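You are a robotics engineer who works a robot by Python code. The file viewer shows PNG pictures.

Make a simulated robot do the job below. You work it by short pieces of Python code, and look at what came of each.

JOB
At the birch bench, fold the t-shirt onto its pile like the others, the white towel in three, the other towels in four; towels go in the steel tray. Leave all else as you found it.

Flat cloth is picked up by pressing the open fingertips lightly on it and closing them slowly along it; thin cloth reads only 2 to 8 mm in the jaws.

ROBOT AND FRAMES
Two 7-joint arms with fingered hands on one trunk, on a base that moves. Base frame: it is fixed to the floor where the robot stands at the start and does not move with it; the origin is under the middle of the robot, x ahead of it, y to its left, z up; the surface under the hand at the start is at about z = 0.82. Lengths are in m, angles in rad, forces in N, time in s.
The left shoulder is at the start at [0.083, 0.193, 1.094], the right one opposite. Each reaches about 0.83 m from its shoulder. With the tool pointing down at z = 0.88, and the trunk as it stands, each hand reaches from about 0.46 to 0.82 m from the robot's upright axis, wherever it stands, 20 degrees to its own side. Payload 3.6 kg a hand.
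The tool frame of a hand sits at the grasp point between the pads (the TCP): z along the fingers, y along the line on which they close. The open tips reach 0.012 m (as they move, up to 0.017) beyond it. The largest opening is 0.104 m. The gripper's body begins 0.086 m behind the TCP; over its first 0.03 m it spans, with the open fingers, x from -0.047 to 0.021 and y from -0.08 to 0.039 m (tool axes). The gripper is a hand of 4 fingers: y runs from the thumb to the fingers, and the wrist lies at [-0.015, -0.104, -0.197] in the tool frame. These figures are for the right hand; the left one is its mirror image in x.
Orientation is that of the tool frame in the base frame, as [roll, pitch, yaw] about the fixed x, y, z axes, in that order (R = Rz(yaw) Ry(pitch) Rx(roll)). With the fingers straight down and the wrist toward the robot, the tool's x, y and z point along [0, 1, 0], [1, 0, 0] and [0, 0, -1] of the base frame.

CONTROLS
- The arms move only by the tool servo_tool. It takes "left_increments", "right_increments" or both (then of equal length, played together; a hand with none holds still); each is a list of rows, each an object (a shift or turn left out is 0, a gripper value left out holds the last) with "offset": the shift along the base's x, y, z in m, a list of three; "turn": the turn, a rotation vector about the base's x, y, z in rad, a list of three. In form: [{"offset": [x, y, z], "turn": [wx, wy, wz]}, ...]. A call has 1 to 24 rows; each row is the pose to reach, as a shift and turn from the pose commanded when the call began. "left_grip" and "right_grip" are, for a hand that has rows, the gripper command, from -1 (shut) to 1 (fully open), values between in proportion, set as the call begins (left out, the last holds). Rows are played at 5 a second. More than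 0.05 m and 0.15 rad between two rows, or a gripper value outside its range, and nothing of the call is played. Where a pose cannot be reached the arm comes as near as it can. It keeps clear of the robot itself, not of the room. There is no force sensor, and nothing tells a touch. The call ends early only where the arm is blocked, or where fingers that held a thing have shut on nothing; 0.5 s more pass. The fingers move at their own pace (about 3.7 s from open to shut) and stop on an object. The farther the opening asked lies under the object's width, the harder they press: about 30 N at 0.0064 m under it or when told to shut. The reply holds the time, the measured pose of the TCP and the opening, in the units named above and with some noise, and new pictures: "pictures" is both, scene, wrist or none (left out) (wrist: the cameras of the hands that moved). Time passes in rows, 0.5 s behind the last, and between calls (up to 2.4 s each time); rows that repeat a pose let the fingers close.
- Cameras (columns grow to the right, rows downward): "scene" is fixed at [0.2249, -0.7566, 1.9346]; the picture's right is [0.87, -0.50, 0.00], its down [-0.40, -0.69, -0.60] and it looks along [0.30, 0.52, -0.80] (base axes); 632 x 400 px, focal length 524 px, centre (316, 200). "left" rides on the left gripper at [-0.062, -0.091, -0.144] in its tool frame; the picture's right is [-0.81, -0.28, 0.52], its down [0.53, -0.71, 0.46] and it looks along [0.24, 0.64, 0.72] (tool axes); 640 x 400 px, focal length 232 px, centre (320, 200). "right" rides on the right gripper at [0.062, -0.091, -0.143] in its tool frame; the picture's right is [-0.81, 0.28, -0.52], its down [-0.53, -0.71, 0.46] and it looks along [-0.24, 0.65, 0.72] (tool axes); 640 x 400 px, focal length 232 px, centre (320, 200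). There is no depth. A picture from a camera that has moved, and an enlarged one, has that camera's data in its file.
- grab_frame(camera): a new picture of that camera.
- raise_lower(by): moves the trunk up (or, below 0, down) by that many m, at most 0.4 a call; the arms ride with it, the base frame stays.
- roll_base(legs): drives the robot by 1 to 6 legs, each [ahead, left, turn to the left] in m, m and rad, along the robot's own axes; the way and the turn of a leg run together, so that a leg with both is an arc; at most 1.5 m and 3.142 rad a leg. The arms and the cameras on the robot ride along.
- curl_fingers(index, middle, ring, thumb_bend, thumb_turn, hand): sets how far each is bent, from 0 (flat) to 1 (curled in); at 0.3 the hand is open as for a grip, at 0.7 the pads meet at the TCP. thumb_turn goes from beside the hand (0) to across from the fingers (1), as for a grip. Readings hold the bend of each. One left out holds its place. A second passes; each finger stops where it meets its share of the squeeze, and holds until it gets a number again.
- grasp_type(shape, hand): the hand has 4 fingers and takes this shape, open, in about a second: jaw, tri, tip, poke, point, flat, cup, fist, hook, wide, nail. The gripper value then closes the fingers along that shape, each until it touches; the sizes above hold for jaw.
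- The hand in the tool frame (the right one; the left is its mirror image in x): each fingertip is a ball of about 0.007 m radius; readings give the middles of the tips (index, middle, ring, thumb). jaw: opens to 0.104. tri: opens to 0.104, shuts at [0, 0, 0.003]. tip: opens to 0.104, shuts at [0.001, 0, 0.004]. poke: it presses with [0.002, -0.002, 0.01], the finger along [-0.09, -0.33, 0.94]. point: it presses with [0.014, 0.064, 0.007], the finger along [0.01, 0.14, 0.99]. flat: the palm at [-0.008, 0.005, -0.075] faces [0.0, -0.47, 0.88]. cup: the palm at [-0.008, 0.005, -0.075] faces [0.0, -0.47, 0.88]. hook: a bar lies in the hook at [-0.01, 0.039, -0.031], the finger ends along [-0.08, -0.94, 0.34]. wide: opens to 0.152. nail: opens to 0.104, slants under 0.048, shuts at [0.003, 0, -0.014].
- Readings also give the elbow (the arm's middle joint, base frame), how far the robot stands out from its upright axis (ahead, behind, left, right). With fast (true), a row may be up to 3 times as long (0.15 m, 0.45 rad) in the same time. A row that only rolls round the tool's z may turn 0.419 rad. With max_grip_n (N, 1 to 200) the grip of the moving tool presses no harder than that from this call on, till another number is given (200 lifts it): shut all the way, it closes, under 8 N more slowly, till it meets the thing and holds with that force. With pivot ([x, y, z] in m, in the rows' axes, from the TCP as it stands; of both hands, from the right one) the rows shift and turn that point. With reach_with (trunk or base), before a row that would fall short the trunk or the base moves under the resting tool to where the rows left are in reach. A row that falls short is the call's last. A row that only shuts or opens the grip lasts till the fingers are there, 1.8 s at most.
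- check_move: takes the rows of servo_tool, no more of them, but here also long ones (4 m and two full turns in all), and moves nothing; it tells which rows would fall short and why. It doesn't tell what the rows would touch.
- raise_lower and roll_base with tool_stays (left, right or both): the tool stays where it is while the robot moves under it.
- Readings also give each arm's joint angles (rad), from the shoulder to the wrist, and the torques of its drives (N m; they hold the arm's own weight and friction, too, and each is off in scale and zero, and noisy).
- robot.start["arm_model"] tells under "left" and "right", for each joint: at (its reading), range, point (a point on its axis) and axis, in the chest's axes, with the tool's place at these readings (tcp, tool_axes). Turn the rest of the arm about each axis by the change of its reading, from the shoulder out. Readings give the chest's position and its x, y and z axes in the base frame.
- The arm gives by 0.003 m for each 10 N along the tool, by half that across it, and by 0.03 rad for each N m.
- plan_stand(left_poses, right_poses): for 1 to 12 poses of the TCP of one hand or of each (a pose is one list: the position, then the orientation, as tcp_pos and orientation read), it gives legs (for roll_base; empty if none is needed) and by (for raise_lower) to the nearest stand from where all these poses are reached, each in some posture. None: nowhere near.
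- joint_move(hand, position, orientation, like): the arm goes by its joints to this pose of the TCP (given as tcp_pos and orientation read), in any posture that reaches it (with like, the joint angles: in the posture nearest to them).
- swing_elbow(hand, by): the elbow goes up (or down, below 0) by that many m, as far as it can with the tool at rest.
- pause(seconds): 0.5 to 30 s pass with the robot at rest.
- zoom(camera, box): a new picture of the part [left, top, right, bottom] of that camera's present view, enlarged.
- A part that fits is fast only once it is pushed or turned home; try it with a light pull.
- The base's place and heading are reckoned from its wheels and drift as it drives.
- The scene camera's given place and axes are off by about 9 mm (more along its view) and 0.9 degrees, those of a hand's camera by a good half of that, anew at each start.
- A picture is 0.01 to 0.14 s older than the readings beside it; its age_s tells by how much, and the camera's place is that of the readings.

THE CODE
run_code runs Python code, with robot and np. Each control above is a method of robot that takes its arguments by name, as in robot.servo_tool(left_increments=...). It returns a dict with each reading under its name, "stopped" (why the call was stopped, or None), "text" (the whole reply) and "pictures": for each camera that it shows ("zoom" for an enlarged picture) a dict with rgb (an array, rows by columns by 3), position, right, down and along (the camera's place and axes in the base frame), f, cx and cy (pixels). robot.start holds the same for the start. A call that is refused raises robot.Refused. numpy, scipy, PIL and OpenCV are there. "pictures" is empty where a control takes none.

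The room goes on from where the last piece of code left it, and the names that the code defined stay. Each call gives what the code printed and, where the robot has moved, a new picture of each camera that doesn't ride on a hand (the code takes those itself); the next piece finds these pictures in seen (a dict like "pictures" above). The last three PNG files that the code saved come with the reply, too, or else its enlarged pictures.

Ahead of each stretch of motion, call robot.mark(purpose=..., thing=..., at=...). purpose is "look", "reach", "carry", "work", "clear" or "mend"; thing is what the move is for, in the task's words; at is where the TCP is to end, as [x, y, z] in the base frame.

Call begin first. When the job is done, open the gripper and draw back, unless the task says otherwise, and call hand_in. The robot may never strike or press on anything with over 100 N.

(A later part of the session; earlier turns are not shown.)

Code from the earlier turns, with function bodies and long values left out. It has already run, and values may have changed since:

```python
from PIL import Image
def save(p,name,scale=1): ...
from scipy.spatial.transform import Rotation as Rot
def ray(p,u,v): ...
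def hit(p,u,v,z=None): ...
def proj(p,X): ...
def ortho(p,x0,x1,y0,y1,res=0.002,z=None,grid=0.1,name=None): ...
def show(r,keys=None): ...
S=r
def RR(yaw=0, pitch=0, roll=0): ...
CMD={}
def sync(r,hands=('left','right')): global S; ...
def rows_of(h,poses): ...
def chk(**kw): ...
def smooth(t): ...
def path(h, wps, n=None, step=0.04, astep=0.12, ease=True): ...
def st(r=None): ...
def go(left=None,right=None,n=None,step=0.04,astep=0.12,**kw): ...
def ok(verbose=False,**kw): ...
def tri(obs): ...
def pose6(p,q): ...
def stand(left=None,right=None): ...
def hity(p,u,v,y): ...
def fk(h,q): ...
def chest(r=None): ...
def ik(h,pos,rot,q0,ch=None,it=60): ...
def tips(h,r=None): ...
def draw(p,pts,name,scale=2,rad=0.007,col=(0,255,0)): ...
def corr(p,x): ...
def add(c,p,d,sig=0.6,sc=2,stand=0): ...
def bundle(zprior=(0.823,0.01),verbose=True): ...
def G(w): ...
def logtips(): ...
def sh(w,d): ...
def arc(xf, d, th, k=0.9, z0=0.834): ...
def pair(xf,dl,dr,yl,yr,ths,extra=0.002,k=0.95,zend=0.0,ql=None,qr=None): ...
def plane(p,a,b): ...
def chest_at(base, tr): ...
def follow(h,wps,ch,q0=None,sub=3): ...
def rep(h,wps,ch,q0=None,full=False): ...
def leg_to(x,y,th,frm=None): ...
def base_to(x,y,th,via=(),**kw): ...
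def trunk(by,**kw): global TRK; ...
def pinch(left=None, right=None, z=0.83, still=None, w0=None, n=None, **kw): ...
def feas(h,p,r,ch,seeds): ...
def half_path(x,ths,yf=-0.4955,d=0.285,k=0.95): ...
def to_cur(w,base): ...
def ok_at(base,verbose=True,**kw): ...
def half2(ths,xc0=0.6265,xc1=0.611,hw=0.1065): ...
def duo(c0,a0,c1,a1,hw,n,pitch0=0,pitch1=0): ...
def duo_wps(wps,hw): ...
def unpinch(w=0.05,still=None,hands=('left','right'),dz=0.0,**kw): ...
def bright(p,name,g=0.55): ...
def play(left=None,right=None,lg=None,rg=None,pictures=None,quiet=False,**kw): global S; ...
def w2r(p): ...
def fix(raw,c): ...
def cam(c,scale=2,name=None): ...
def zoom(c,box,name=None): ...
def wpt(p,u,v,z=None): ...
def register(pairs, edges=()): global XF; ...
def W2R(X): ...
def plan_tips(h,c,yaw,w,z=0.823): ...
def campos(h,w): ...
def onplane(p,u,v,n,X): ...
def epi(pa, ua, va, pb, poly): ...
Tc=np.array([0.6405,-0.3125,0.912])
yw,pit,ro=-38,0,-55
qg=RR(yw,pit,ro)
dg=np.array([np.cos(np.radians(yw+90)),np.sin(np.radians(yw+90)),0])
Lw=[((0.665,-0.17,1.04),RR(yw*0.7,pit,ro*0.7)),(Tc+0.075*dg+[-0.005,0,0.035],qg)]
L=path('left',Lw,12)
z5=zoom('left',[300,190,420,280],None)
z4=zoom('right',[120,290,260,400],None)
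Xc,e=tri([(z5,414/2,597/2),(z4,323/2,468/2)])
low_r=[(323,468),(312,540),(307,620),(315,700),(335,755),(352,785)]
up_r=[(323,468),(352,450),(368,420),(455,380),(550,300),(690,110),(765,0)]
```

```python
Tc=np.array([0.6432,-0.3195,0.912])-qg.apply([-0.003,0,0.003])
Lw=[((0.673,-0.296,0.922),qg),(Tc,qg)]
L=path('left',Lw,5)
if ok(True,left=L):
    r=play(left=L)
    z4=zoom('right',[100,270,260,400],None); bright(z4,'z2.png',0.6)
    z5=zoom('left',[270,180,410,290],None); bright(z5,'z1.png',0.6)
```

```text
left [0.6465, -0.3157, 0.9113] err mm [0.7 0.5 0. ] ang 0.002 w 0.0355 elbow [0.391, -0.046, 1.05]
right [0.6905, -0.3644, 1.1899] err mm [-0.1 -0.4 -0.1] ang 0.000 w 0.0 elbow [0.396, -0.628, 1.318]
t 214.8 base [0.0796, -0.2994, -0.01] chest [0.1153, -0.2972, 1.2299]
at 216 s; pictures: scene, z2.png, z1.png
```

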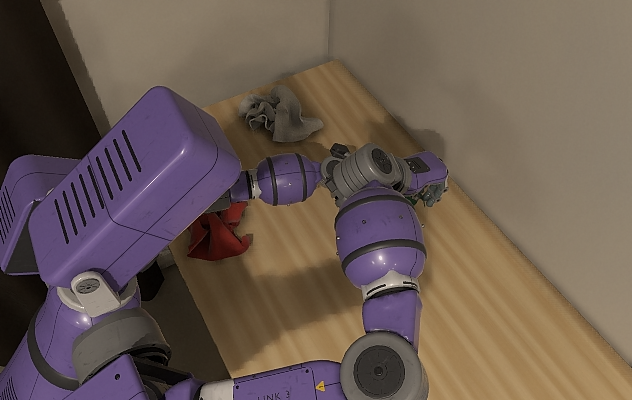

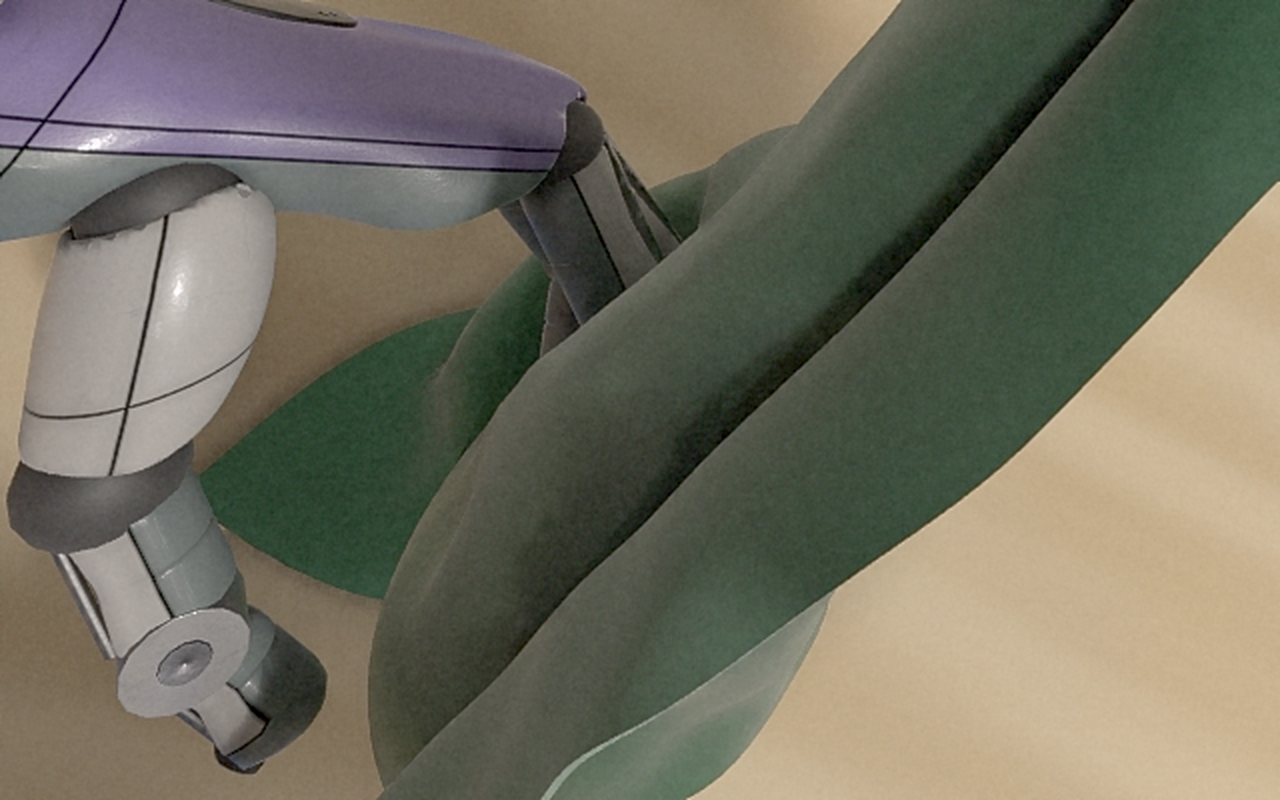

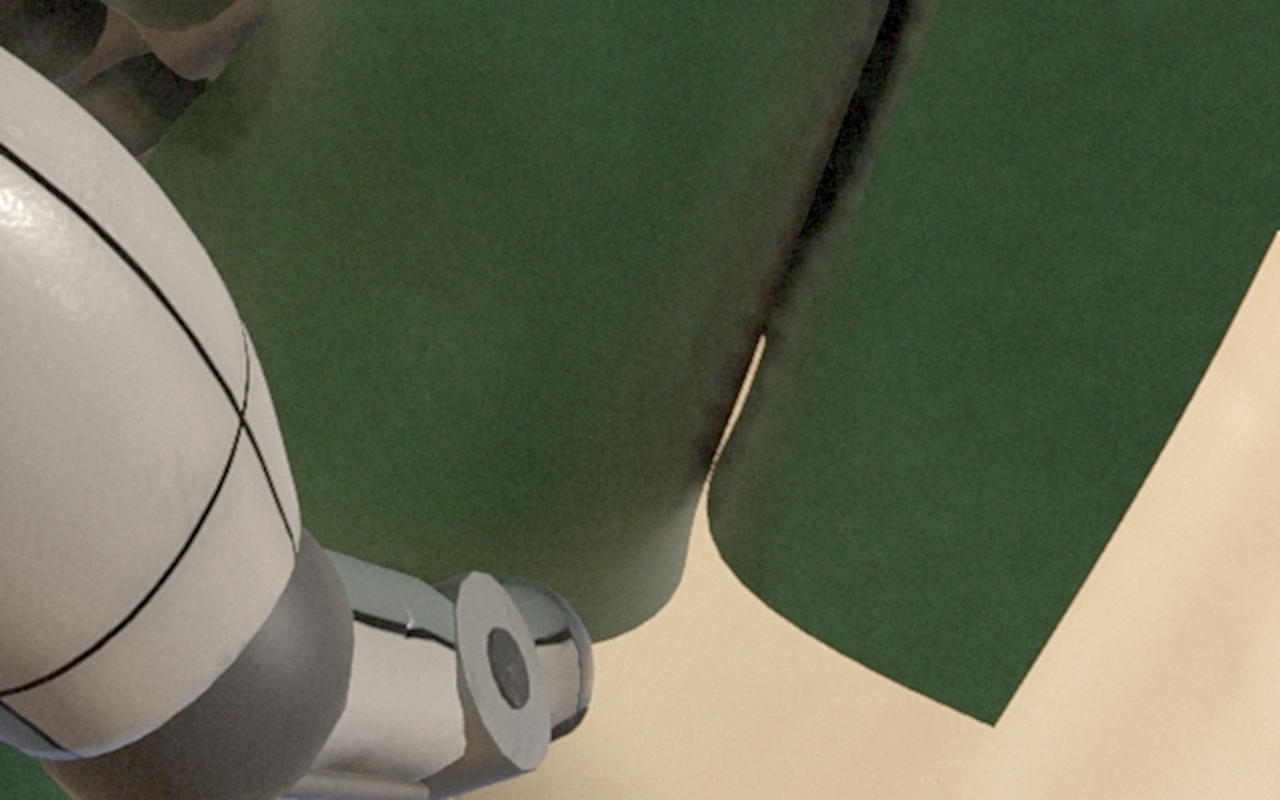

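```python
def gap(h):
    T=np.array(S[h+'_fingertips']); return np.round([np.linalg.norm(T[0]-T[3]),np.linalg.norm(T[1]-T[3]),T[0][1]-T[3][1],T[1][1]-T[3][1]],4)
r=play(left=[CMD['left']]*9,lg=-1,max_grip_n=15)
print(gap('left'),gap('right'))
z5=zoom('left',[270,180,410,290],None); bright(z5,'z1.png',0.6)
```

```text
left [0.6465, -0.3159, 0.9116] err mm [0.7 0.3 0.3] ang 0.000 w 0.0 elbow [0.391, -0.046, 1.05]
right [0.6905, -0.3643, 1.1899] err mm [-0.1 -0.3 -0.1] ang 0.000 w 0.0 elbow [0.396, -0.628, 1.318]
t 220.3 base [0.0796, -0.2994, -0.01] chest [0.1152, -0.2973, 1.2299]
[0.0133 0.0151 0.0103 0.0087] [0.0156 0.0177 0.0142 0.0117]
at 220 s; pictures: scene, z1.png
```

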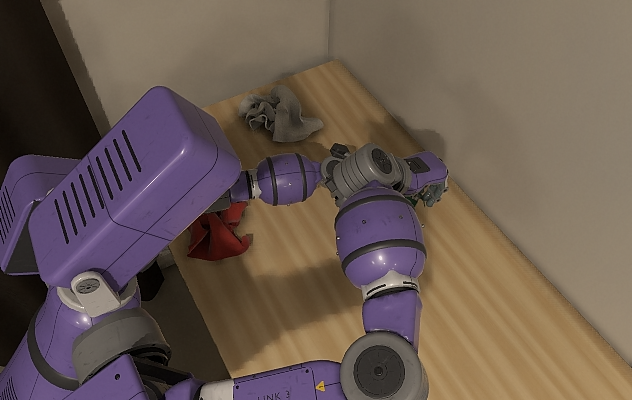

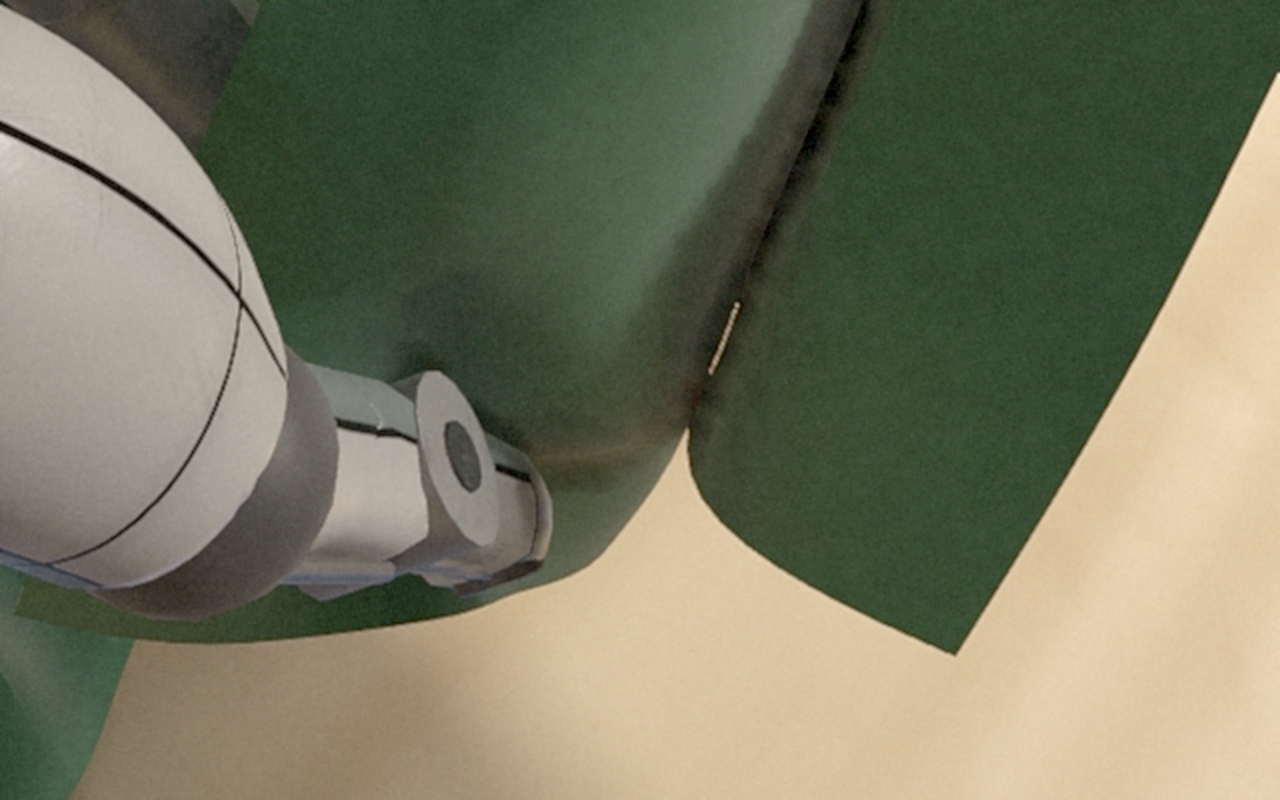

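```python
p,q=CMD['left']; n=q.apply([0,1,0])
for u,v in[(15,610),(230,643),(470,607),(590,565),(205,135),(262,0)]:
    X=onplane(z5,u/2,v/2,n,p); print((u,v),np.round(X,3),np.round(q.inv().apply(X-p),3))
z4=zoom('right',[100,270,260,400],None); bright(z4,'z2.png',0.6)
pl=cam('left',0); bright(pl,'left.png',0.7)
```

```text
(15, 610) [ 0.67  -0.286  0.881] [ 0.047 -0.    -0.014]
(230, 643) [ 0.653 -0.307  0.87 ] [ 0.04  -0.     0.014]
(470, 607) [ 0.634 -0.331  0.875] [0.019 0.    0.036]
(590, 565) [ 0.626 -0.341  0.883] [ 0.005 -0.     0.042]
(205, 135) [ 0.669 -0.287  0.953] [-0.013  0.    -0.055]
(262, 0) [ 0.669 -0.287  0.968] [-0.025 -0.    -0.063]
at 220 s; pictures: z2.png, left.png
```

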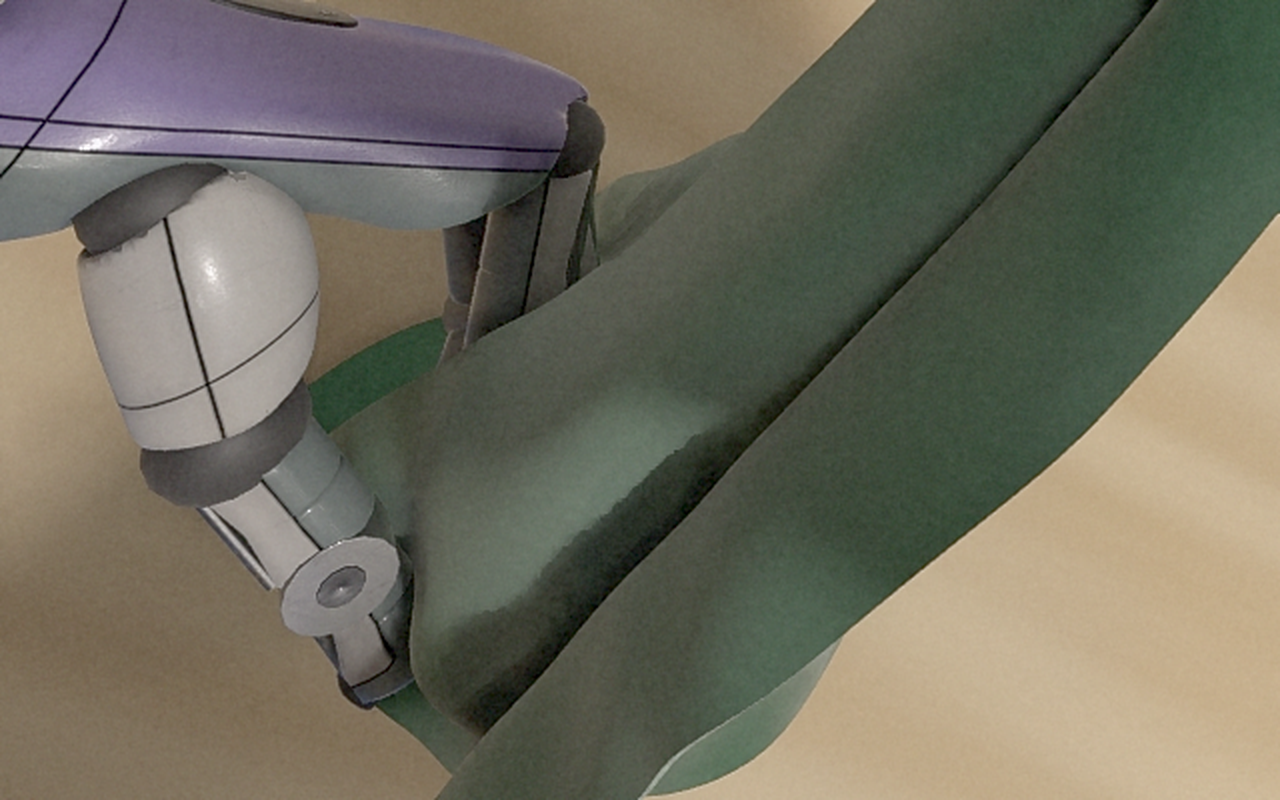

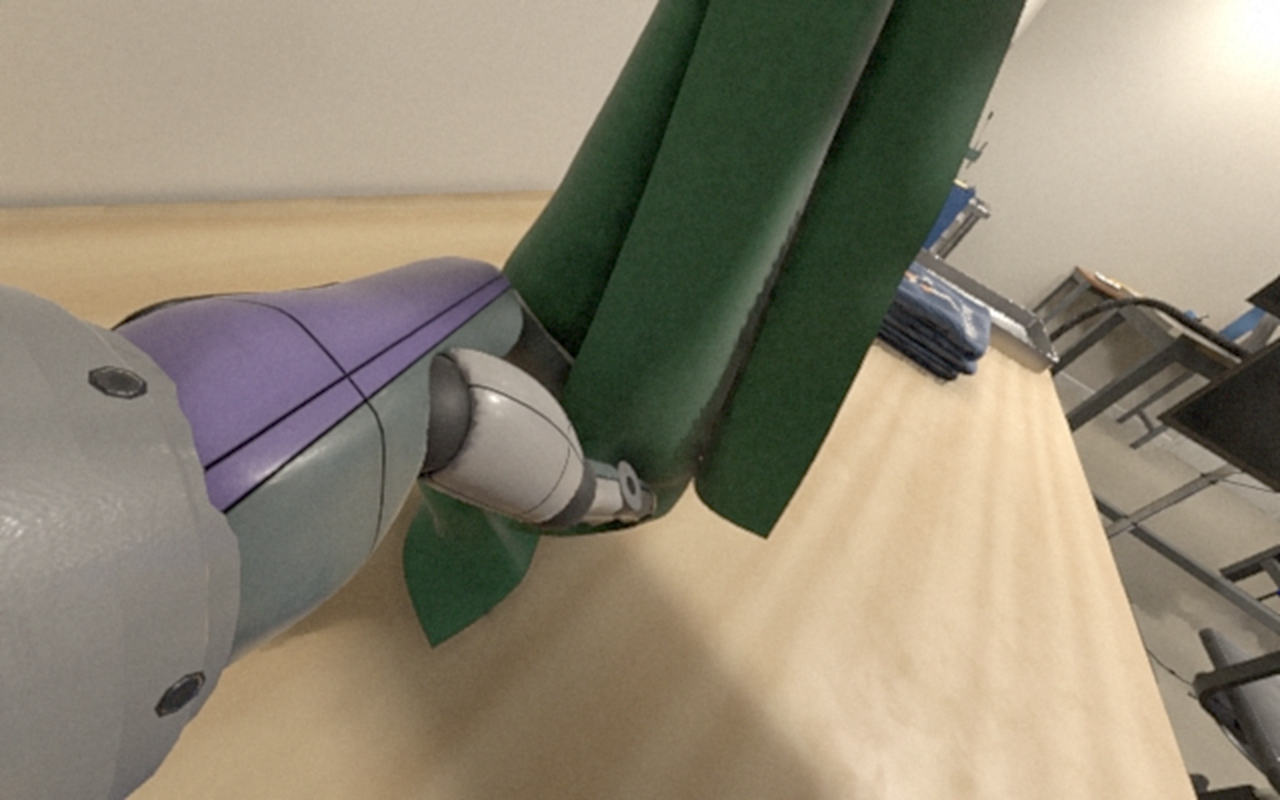

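```python
n=14; L=[];R=[]
pR0,qR0=CMD['right']; pL0,qL0=CMD['left']; v0=pL0-pR0; r0=np.linalg.norm(v0); v1=np.array([0,1.,0])
ang=np.arccos(v0@v1/r0); pR1=np.array([0.68,-0.44,1.19]); qL1=RR(0,10,8); qR1=RR(0,10,0)
for k in range(1,n+1):
    t=k/n; v=(np.sin((1-t)*ang)*v0/r0+np.sin(t*ang)*v1)/np.sin(ang)
    rad=r0*(1-t)+0.275*t-0.012*np.sin(np.pi*t)
    pr_=pR0*(1-t)+pR1*t
    R.append((pr_,Rot.from_rotvec((qR1*qR0.inv()).as_rotvec()*t)*qR0))
    L.append((pr_+v*rad,Rot.from_rotvec((qL1*qL0.inv()).as_rotvec()*t)*qL0))
if ok(True,left=L,right=R):
    robot.mark(purpose='work',thing='green towel',at=[0.68,-0.30,1.19])
    r=play(left=L,right=R)
    print(gap('left'),gap('right'))
    pl=cam('left'); pr=cam('right'); ps=cam('scene')
```

```text
left [0.6804, -0.1645, 1.1906] err mm [0.4 0.5 0.6] ang 0.005 w 0.0 elbow [0.415, 0.038, 1.224]
right [0.6799, -0.4403, 1.1899] err mm [-0.1 -0.3 -0.1] ang 0.004 w 0.0 elbow [0.367, -0.679, 1.308]
t 223.6 base [0.0795, -0.2995, -0.01] chest [0.1154, -0.2974, 1.2291]
[0.0145 0.0135 0.0109 0.0077] [0.0156 0.0177 0.0142 0.0117]
at 225 s; pictures: scene, left.png, right.png, scene.png
```

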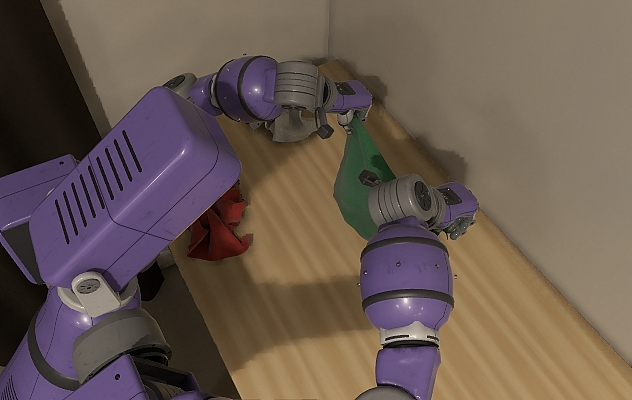

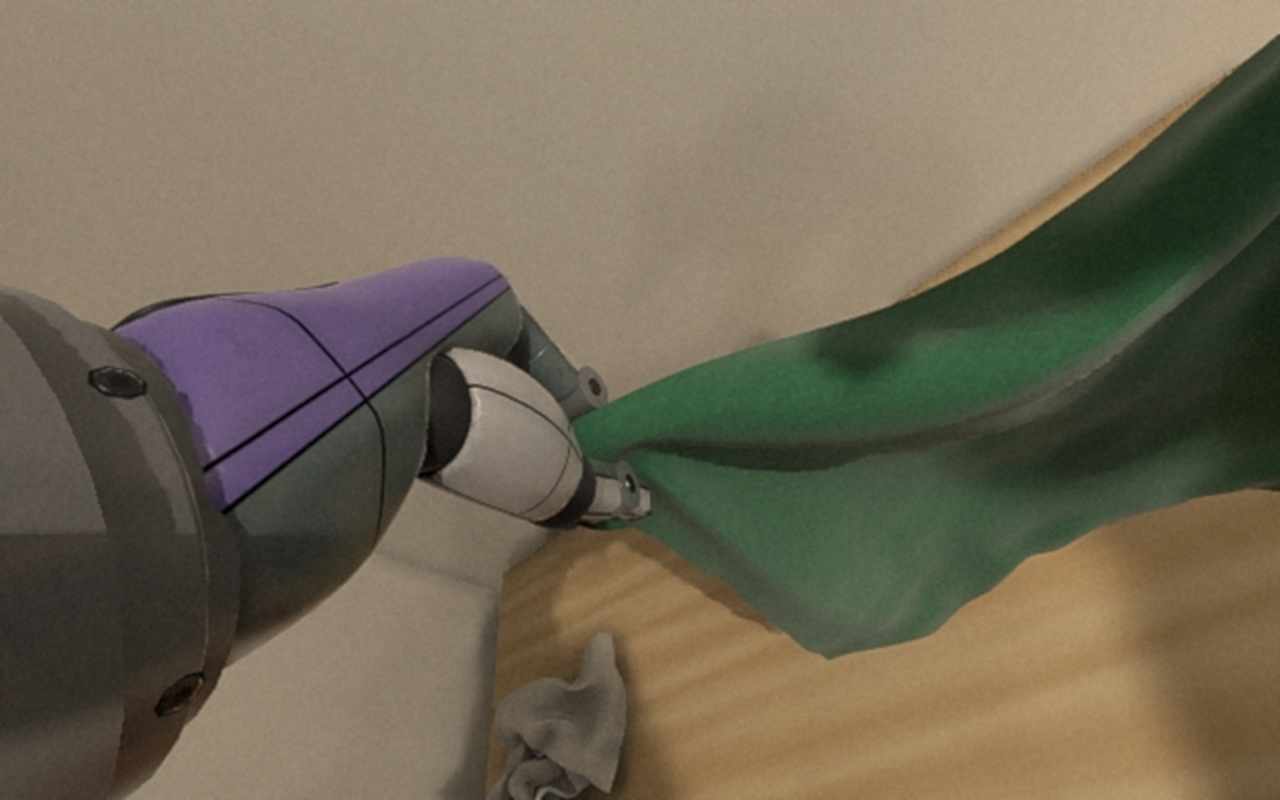

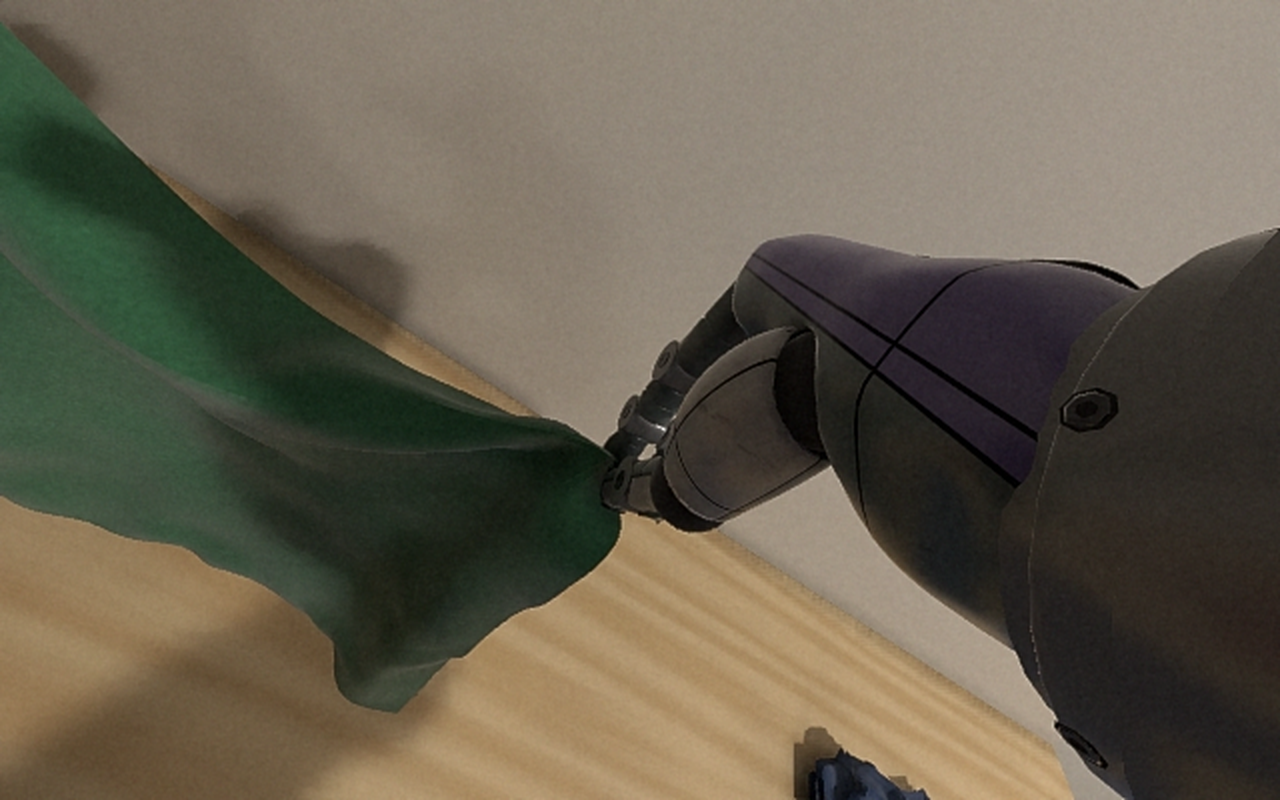

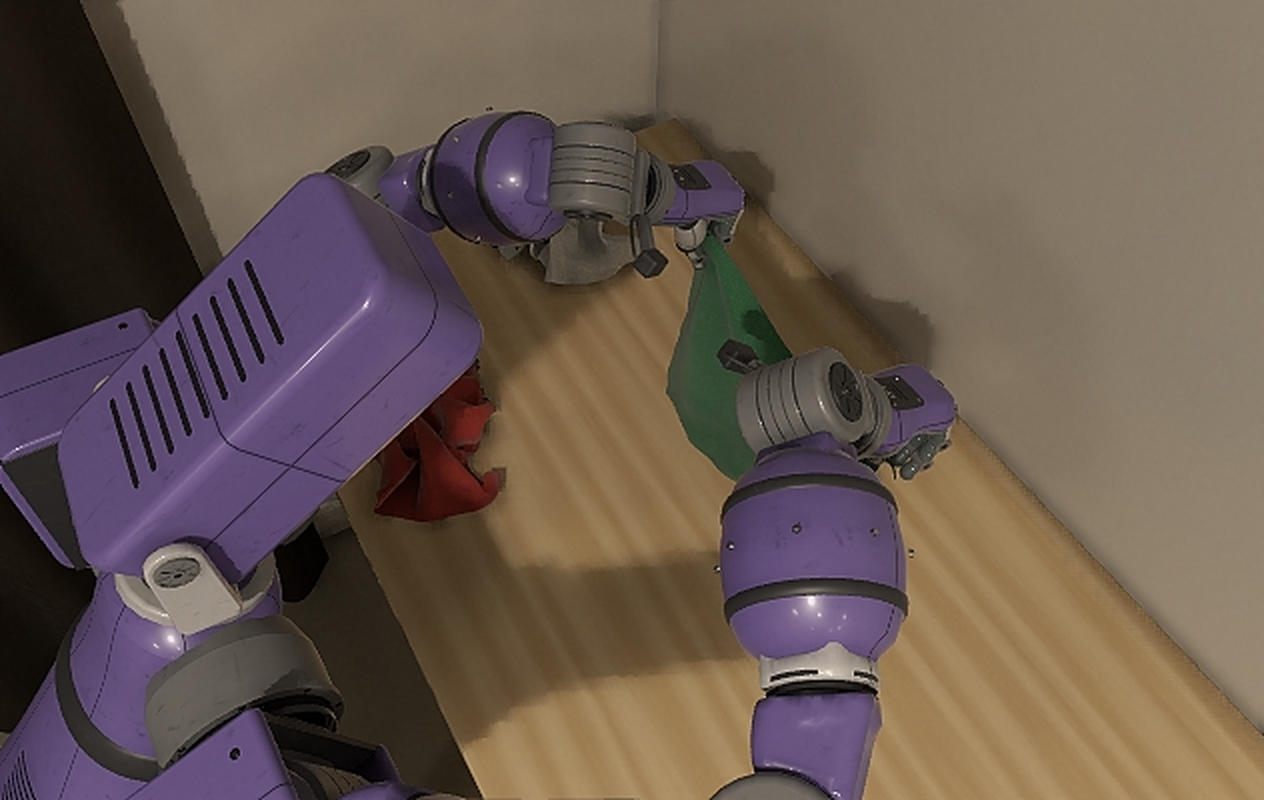

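```python
topR=[(0,25),(75,95),(150,165),(240,245),(330,320),(390,358),(450,392),(500,412),(540,418),(570,427),(600,448)]
for u,v in[(900,300),(975,265),(1050,220),(1125,160),(1200,95),(1278,37)]: print('top',epi(pl,u,v,pr,topR))
botR=[(0,495),(80,520),(185,548),(260,582),(310,615),(333,645),(337,690),(360,706),(398,711)]
for u,v in[(930,634),(1030,556),(1110,525),(1200,497),(1278,490)]: print('bot',epi(pl,u,v,pr,botR))
print(tri([(pl,830/2,657/2),(ps,668/2,392/2)]))
print(onplane(pl,830/2,657/2,[1,0,0],[0.67,0,0]), onplane(pr,398/2,711/2,[1,0,0],[0.67,0,0]))
for z in(0.83,0.85,0.87,0.89): print(z,np.round(hit(pl,415,328.5,z),3),np.round(hit(pr,199,355.5,z),3))
z1=zoom('right',[250,180,370,290],None); bright(z1,'z1.png',0.6)
z2=zoom('scene',[320,100,420,250],'z2.png')
```

```text
top (array([ 0.7025, -0.2824,  1.1579]), 0.4)
top (array([ 0.9015, -0.3981,  0.9293]), 0.0)
top (array([ 0.7304, -0.3532,  1.1148]), 0.0)
top (array([ 0.7187, -0.3732,  1.1313]), 0.1)
top (array([ 0.6561, -0.3368,  1.2039]), 0.1)
top (array([ 0.6496, -0.3429,  1.2113]), 0.1)
bot (array([ 0.6626, -0.193 ,  0.9269]), 0.1)
bot (array([ 0.6807, -0.2711,  0.9205]), 8.7)
bot (array([ 0.6501, -0.2995,  1.0128]), 0.8)
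bot (array([ 0.6633, -0.3496,  0.949 ]), 0.2)
bot (array([ 0.6578, -0.3801,  0.9281]), 0.1)
(array([ 0.6697, -0.1273,  0.9393]), [array([0.1, 1.2]), array([ 0.6, -0.1])])
[ 0.67       -0.12923493  0.94303274] [ 0.67       -0.46204221  0.75930967]
0.83 [ 0.703 -0.092  0.83 ] [ 0.657 -0.452  0.83 ]
0.85 [ 0.697 -0.099  0.85 ] [ 0.653 -0.449  0.85 ]
0.87 [ 0.692 -0.105  0.87 ] [ 0.649 -0.447  0.87 ]
0.89 [ 0.686 -0.112  0.89 ] [ 0.645 -0.444  0.89 ]
at 225 s; pictures: z1.png, z2.png
```

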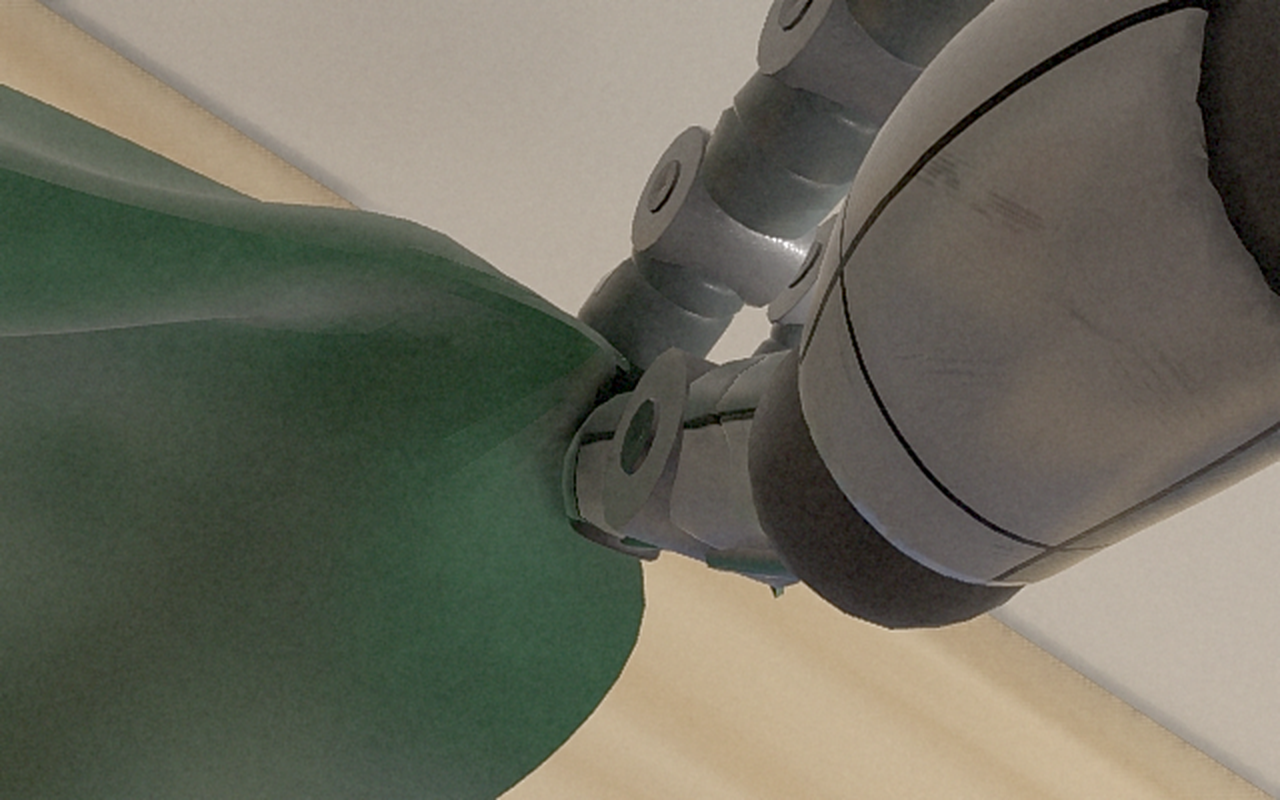

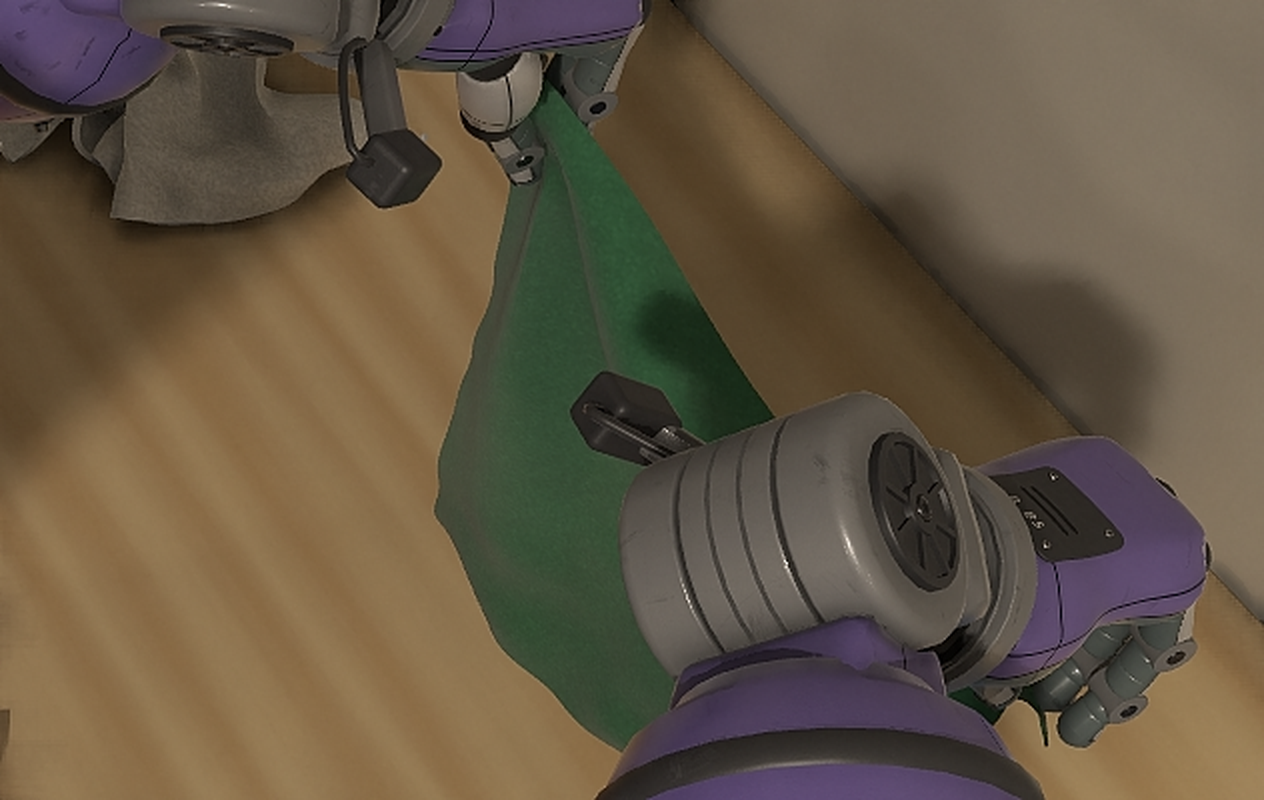

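```python
yl,yr=-0.1595,-0.4425
W=[((0.68,1.11),5),((0.655,1.075),0),((0.47,0.95),0)]
Lw=[((x,yl,z-0.004),RR(0,p,5)) for (x,z),p in W]; Rw=[((x,yr,z+0.004),RR(0,p,0)) for (x,z),p in W]
L=path('left',Lw,14);R=path('right',Rw,14)
if ok(True,left=L,right=R):
    robot.mark(purpose='work',thing='green towel',at=[0.47,-0.30,0.95])
    r=play(left=L,right=R)
    print(gap('left'),gap('right'))
    pl=cam('left'); pr=cam('right'); ps=cam('scene')
```

```text
left [0.4702, -0.1592, 0.9466] err mm [0.2 0.3 0.6] ang 0.002 w 0.0 elbow [0.315, 0.12, 1.097]
right [0.4699, -0.4429, 0.9541] err mm [-0.1 -0.4  0.1] ang 0.002 w 0.0 elbow [0.322, -0.739, 1.208]
t 228.6 base [0.0796, -0.2994, -0.01] chest [0.1156, -0.2972, 1.2297]
[0.0145 0.0135 0.0109 0.0077] [0.0156 0.0177 0.0142 0.0117]
at 229 s; pictures: scene, left.png, right.png, scene.png
```

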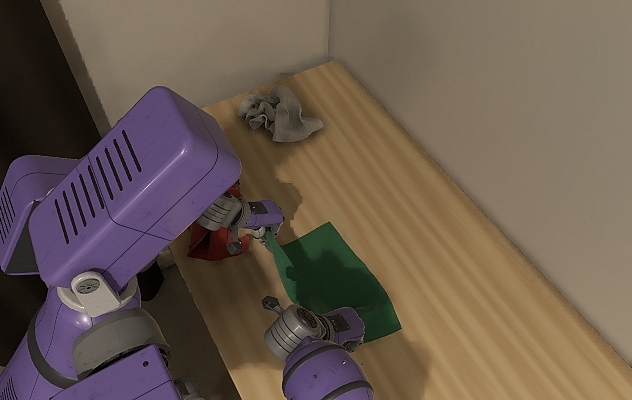

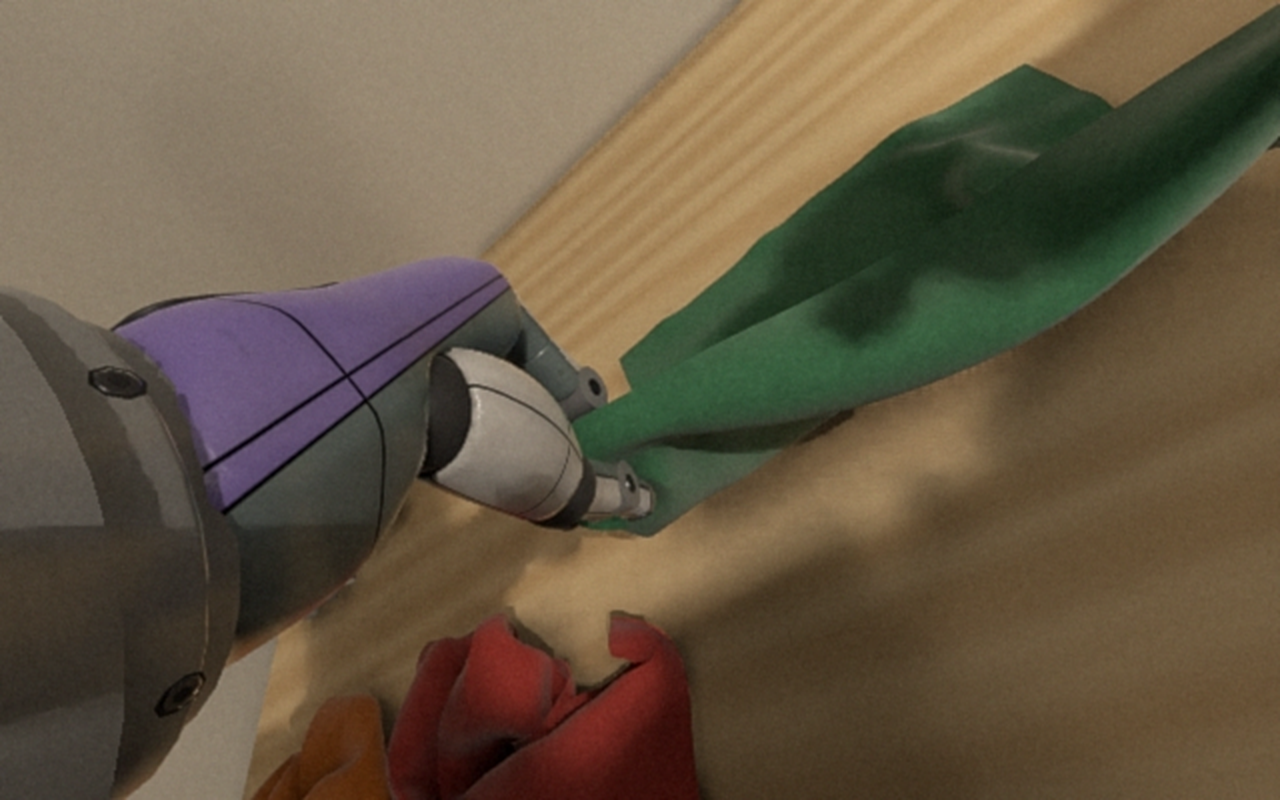

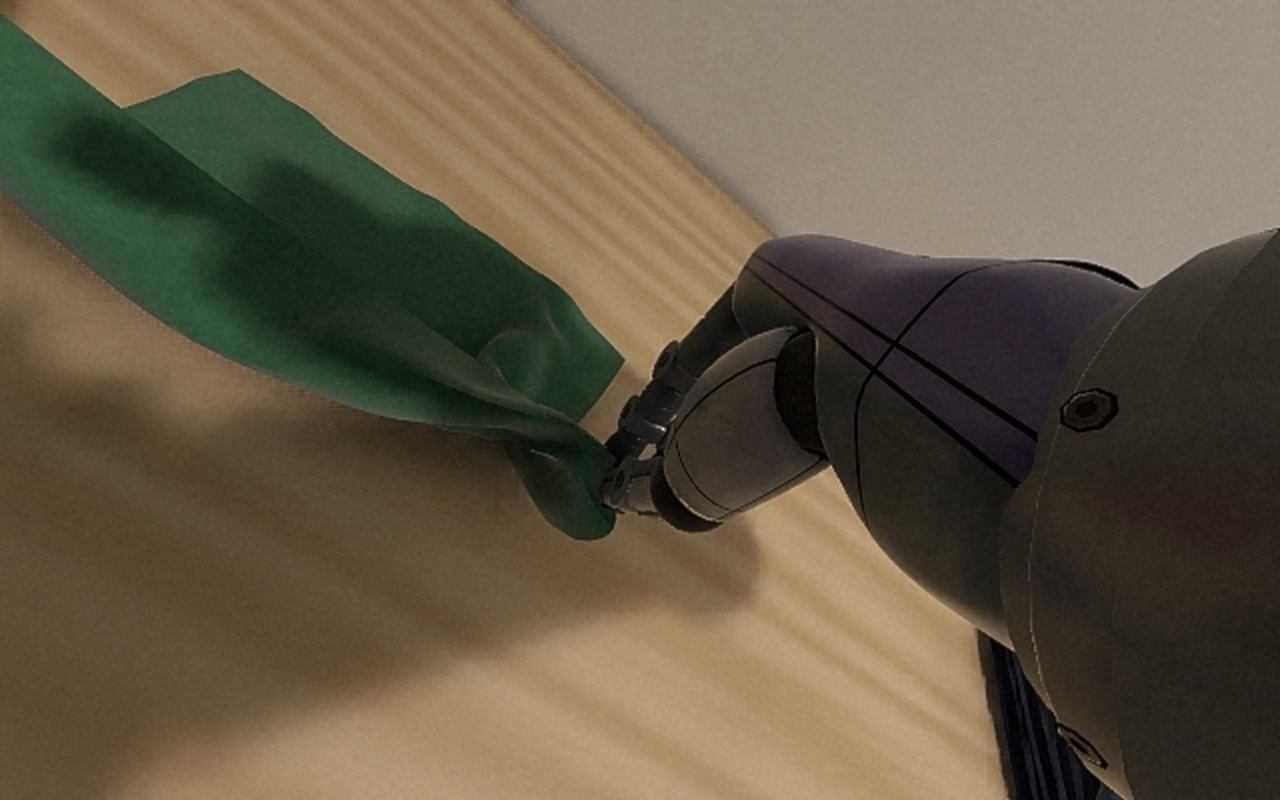

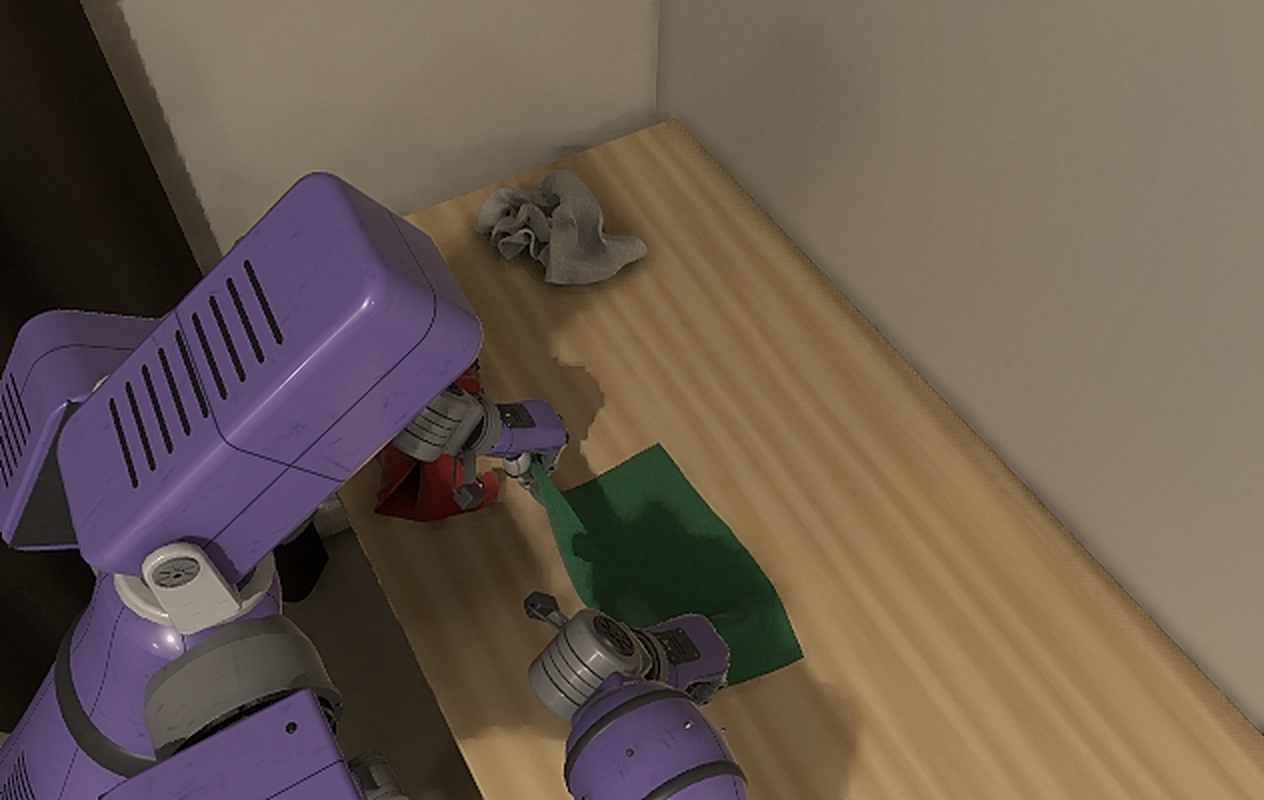

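```python
print('FL',tri([(pl,621/2,359/2),(pr,239/2,69/2)]),np.round(hit(ps,659/2,444/2,0.823),4))
print('FR',tri([(pl,1025/2,65/2),(pr,625/2,359/2)]),np.round(hit(ps,803/2,657/2,0.823),4))
a=ortho(pl,0.4,0.75,-0.55,-0.05,0.0008,0.823,0.05);b=ortho(pr,0.4,0.75,-0.55,-0.05,0.0008,0.823,0.05)
zs=zoom('scene',[250,200,420,370],None); c=ortho(zs,0.4,0.75,-0.55,-0.05,0.0008,0.823,0.05)
im=np.concatenate([np.concatenate([a,b],1),np.concatenate([c,c*0],1)],0)
Image.fromarray((255*(im/255.)**0.7).astype(np.uint8)).save('o.png')
bright(zs,'z1.png',0.6)
```

```text
FL (array([ 0.6661, -0.1222,  0.8208]), [array([-0.4, -0.4]), array([-0.3,  0.7])]) [ 0.6644 -0.119   0.823 ]
FR (array([ 0.6437, -0.4532,  0.8227]), [array([-0.4, -0.5]), array([-0.3,  0.4])]) [ 0.6444 -0.4503  0.823 ]
at 229 s; pictures: o.png, z1.png
```

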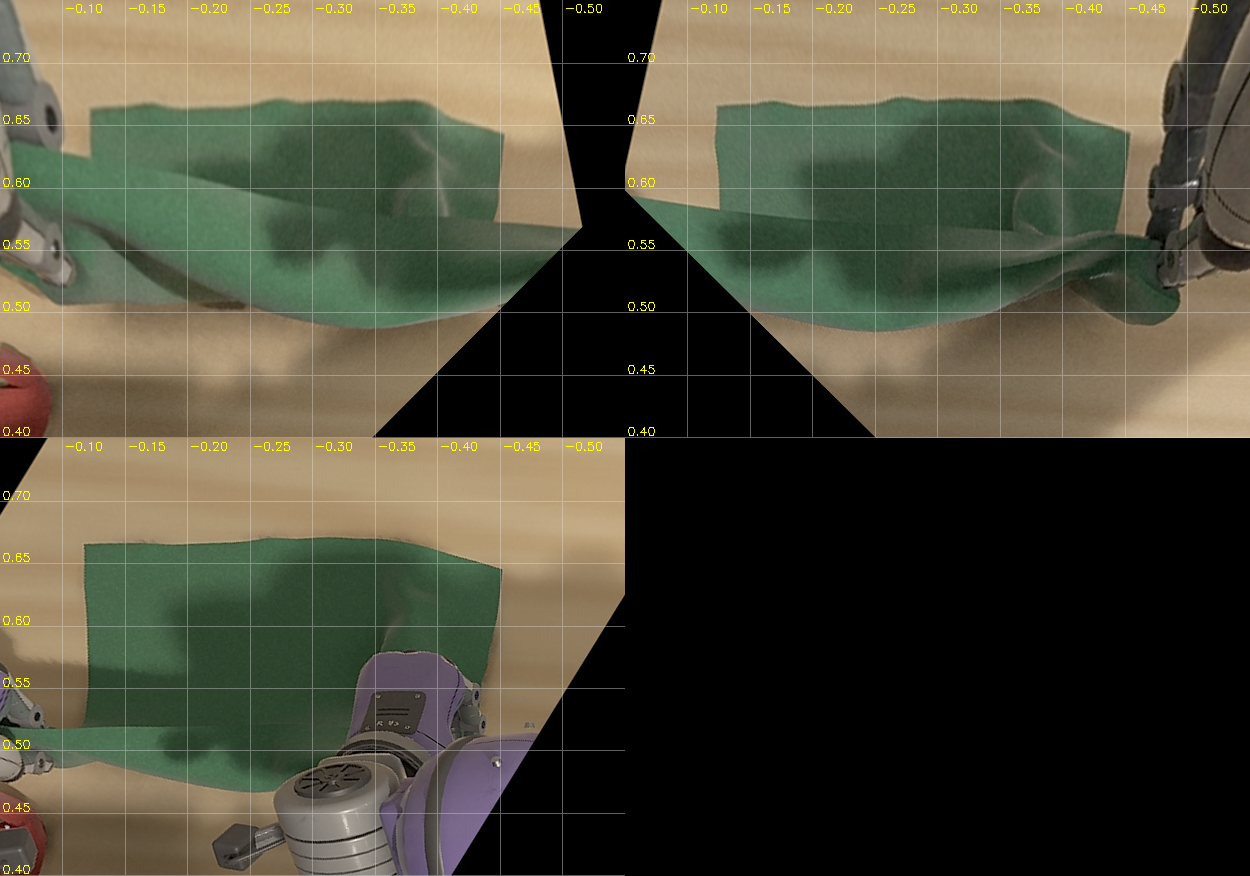

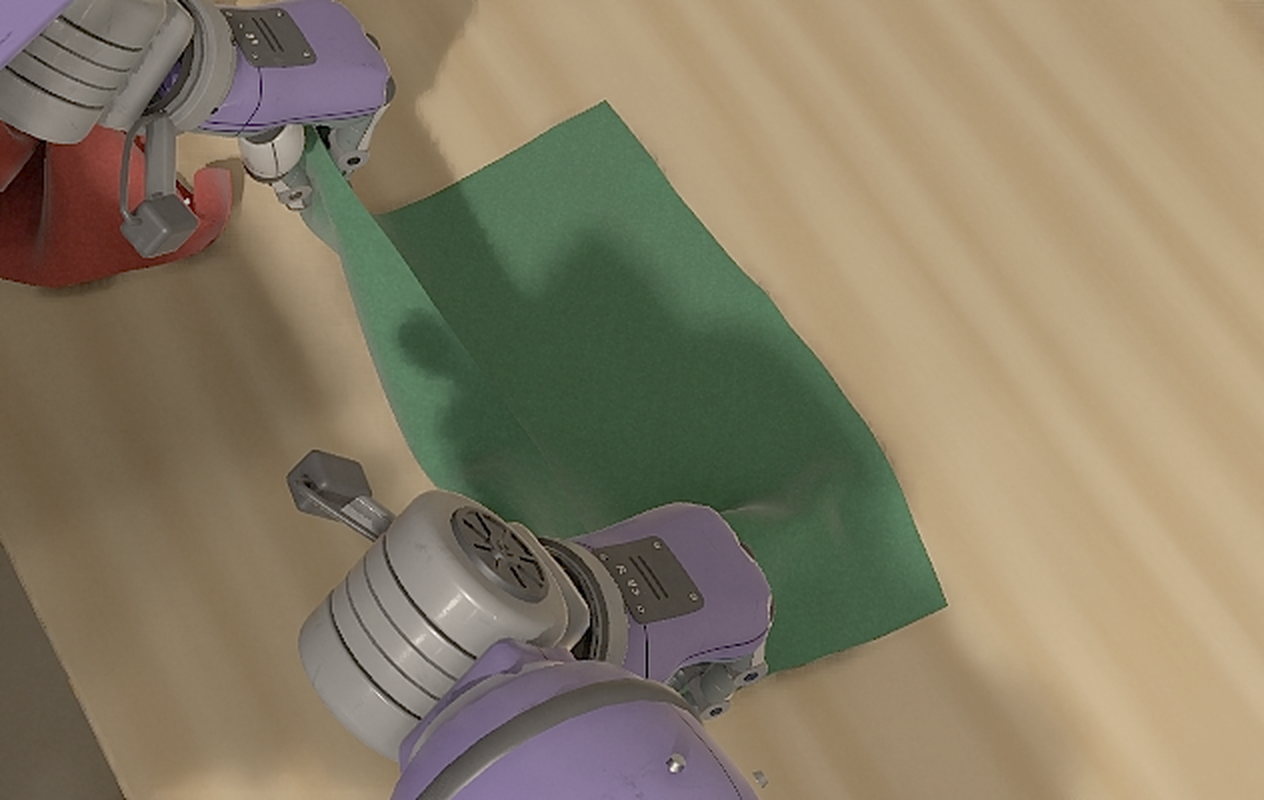

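```python
L=[];R=[]
ths=np.radians([92,105,118,130,142,153,163,172,180])
for i,th in enumerate(ths):
    t=(i+1)/len(ths)
    xl,zl=arc(0.50,-0.133,th,0.92); xr,zr=arc(0.50,-0.146,th,0.9)
    zl+=0.012*t; zr+=0.012*t
    L.append((np.array([xl,-0.1595+0.008*t,zl]),RR(0,0,5*(1-t)))); R.append((np.array([xr,-0.4425+0.005*t,zr]),RR()))
print(np.round([l[0] for l in L],3))
if ok(True,left=L,right=R):
    robot.mark(purpose='work',thing='green towel',at=[0.64,-0.295,0.845])
    r=play(left=L,right=R)
    pl=cam('left'); pr=cam('right')
    zs=zoom('scene',[270,190,440,360],None); bright(zs,'z1.png',0.6)
```

```text
[[ 0.504 -0.159  0.957]
 [ 0.53  -0.158  0.949]
 [ 0.553 -0.157  0.937]
 [ 0.572 -0.156  0.925]
 [ 0.589 -0.155  0.91 ]
 [ 0.604 -0.154  0.895]
 [ 0.617 -0.153  0.879]
 [ 0.627 -0.152  0.863]
 [ 0.633 -0.152  0.846]]
left [0.6333, -0.1504, 0.8459] err mm [ 0.3  1.1 -0.1] ang 0.006 w 0.0 elbow [0.338, 0.081, 1.072]
right [0.646, -0.4376, 0.8463] err mm [ 0.  -0.1  0.3] ang 0.003 w 0.0 elbow [0.384, -0.665, 1.161]
t 231.3 base [0.0795, -0.2994, -0.01] chest [0.1148, -0.2974, 1.2305]
at 231 s; pictures: scene, left.png, right.png, z1.png
```

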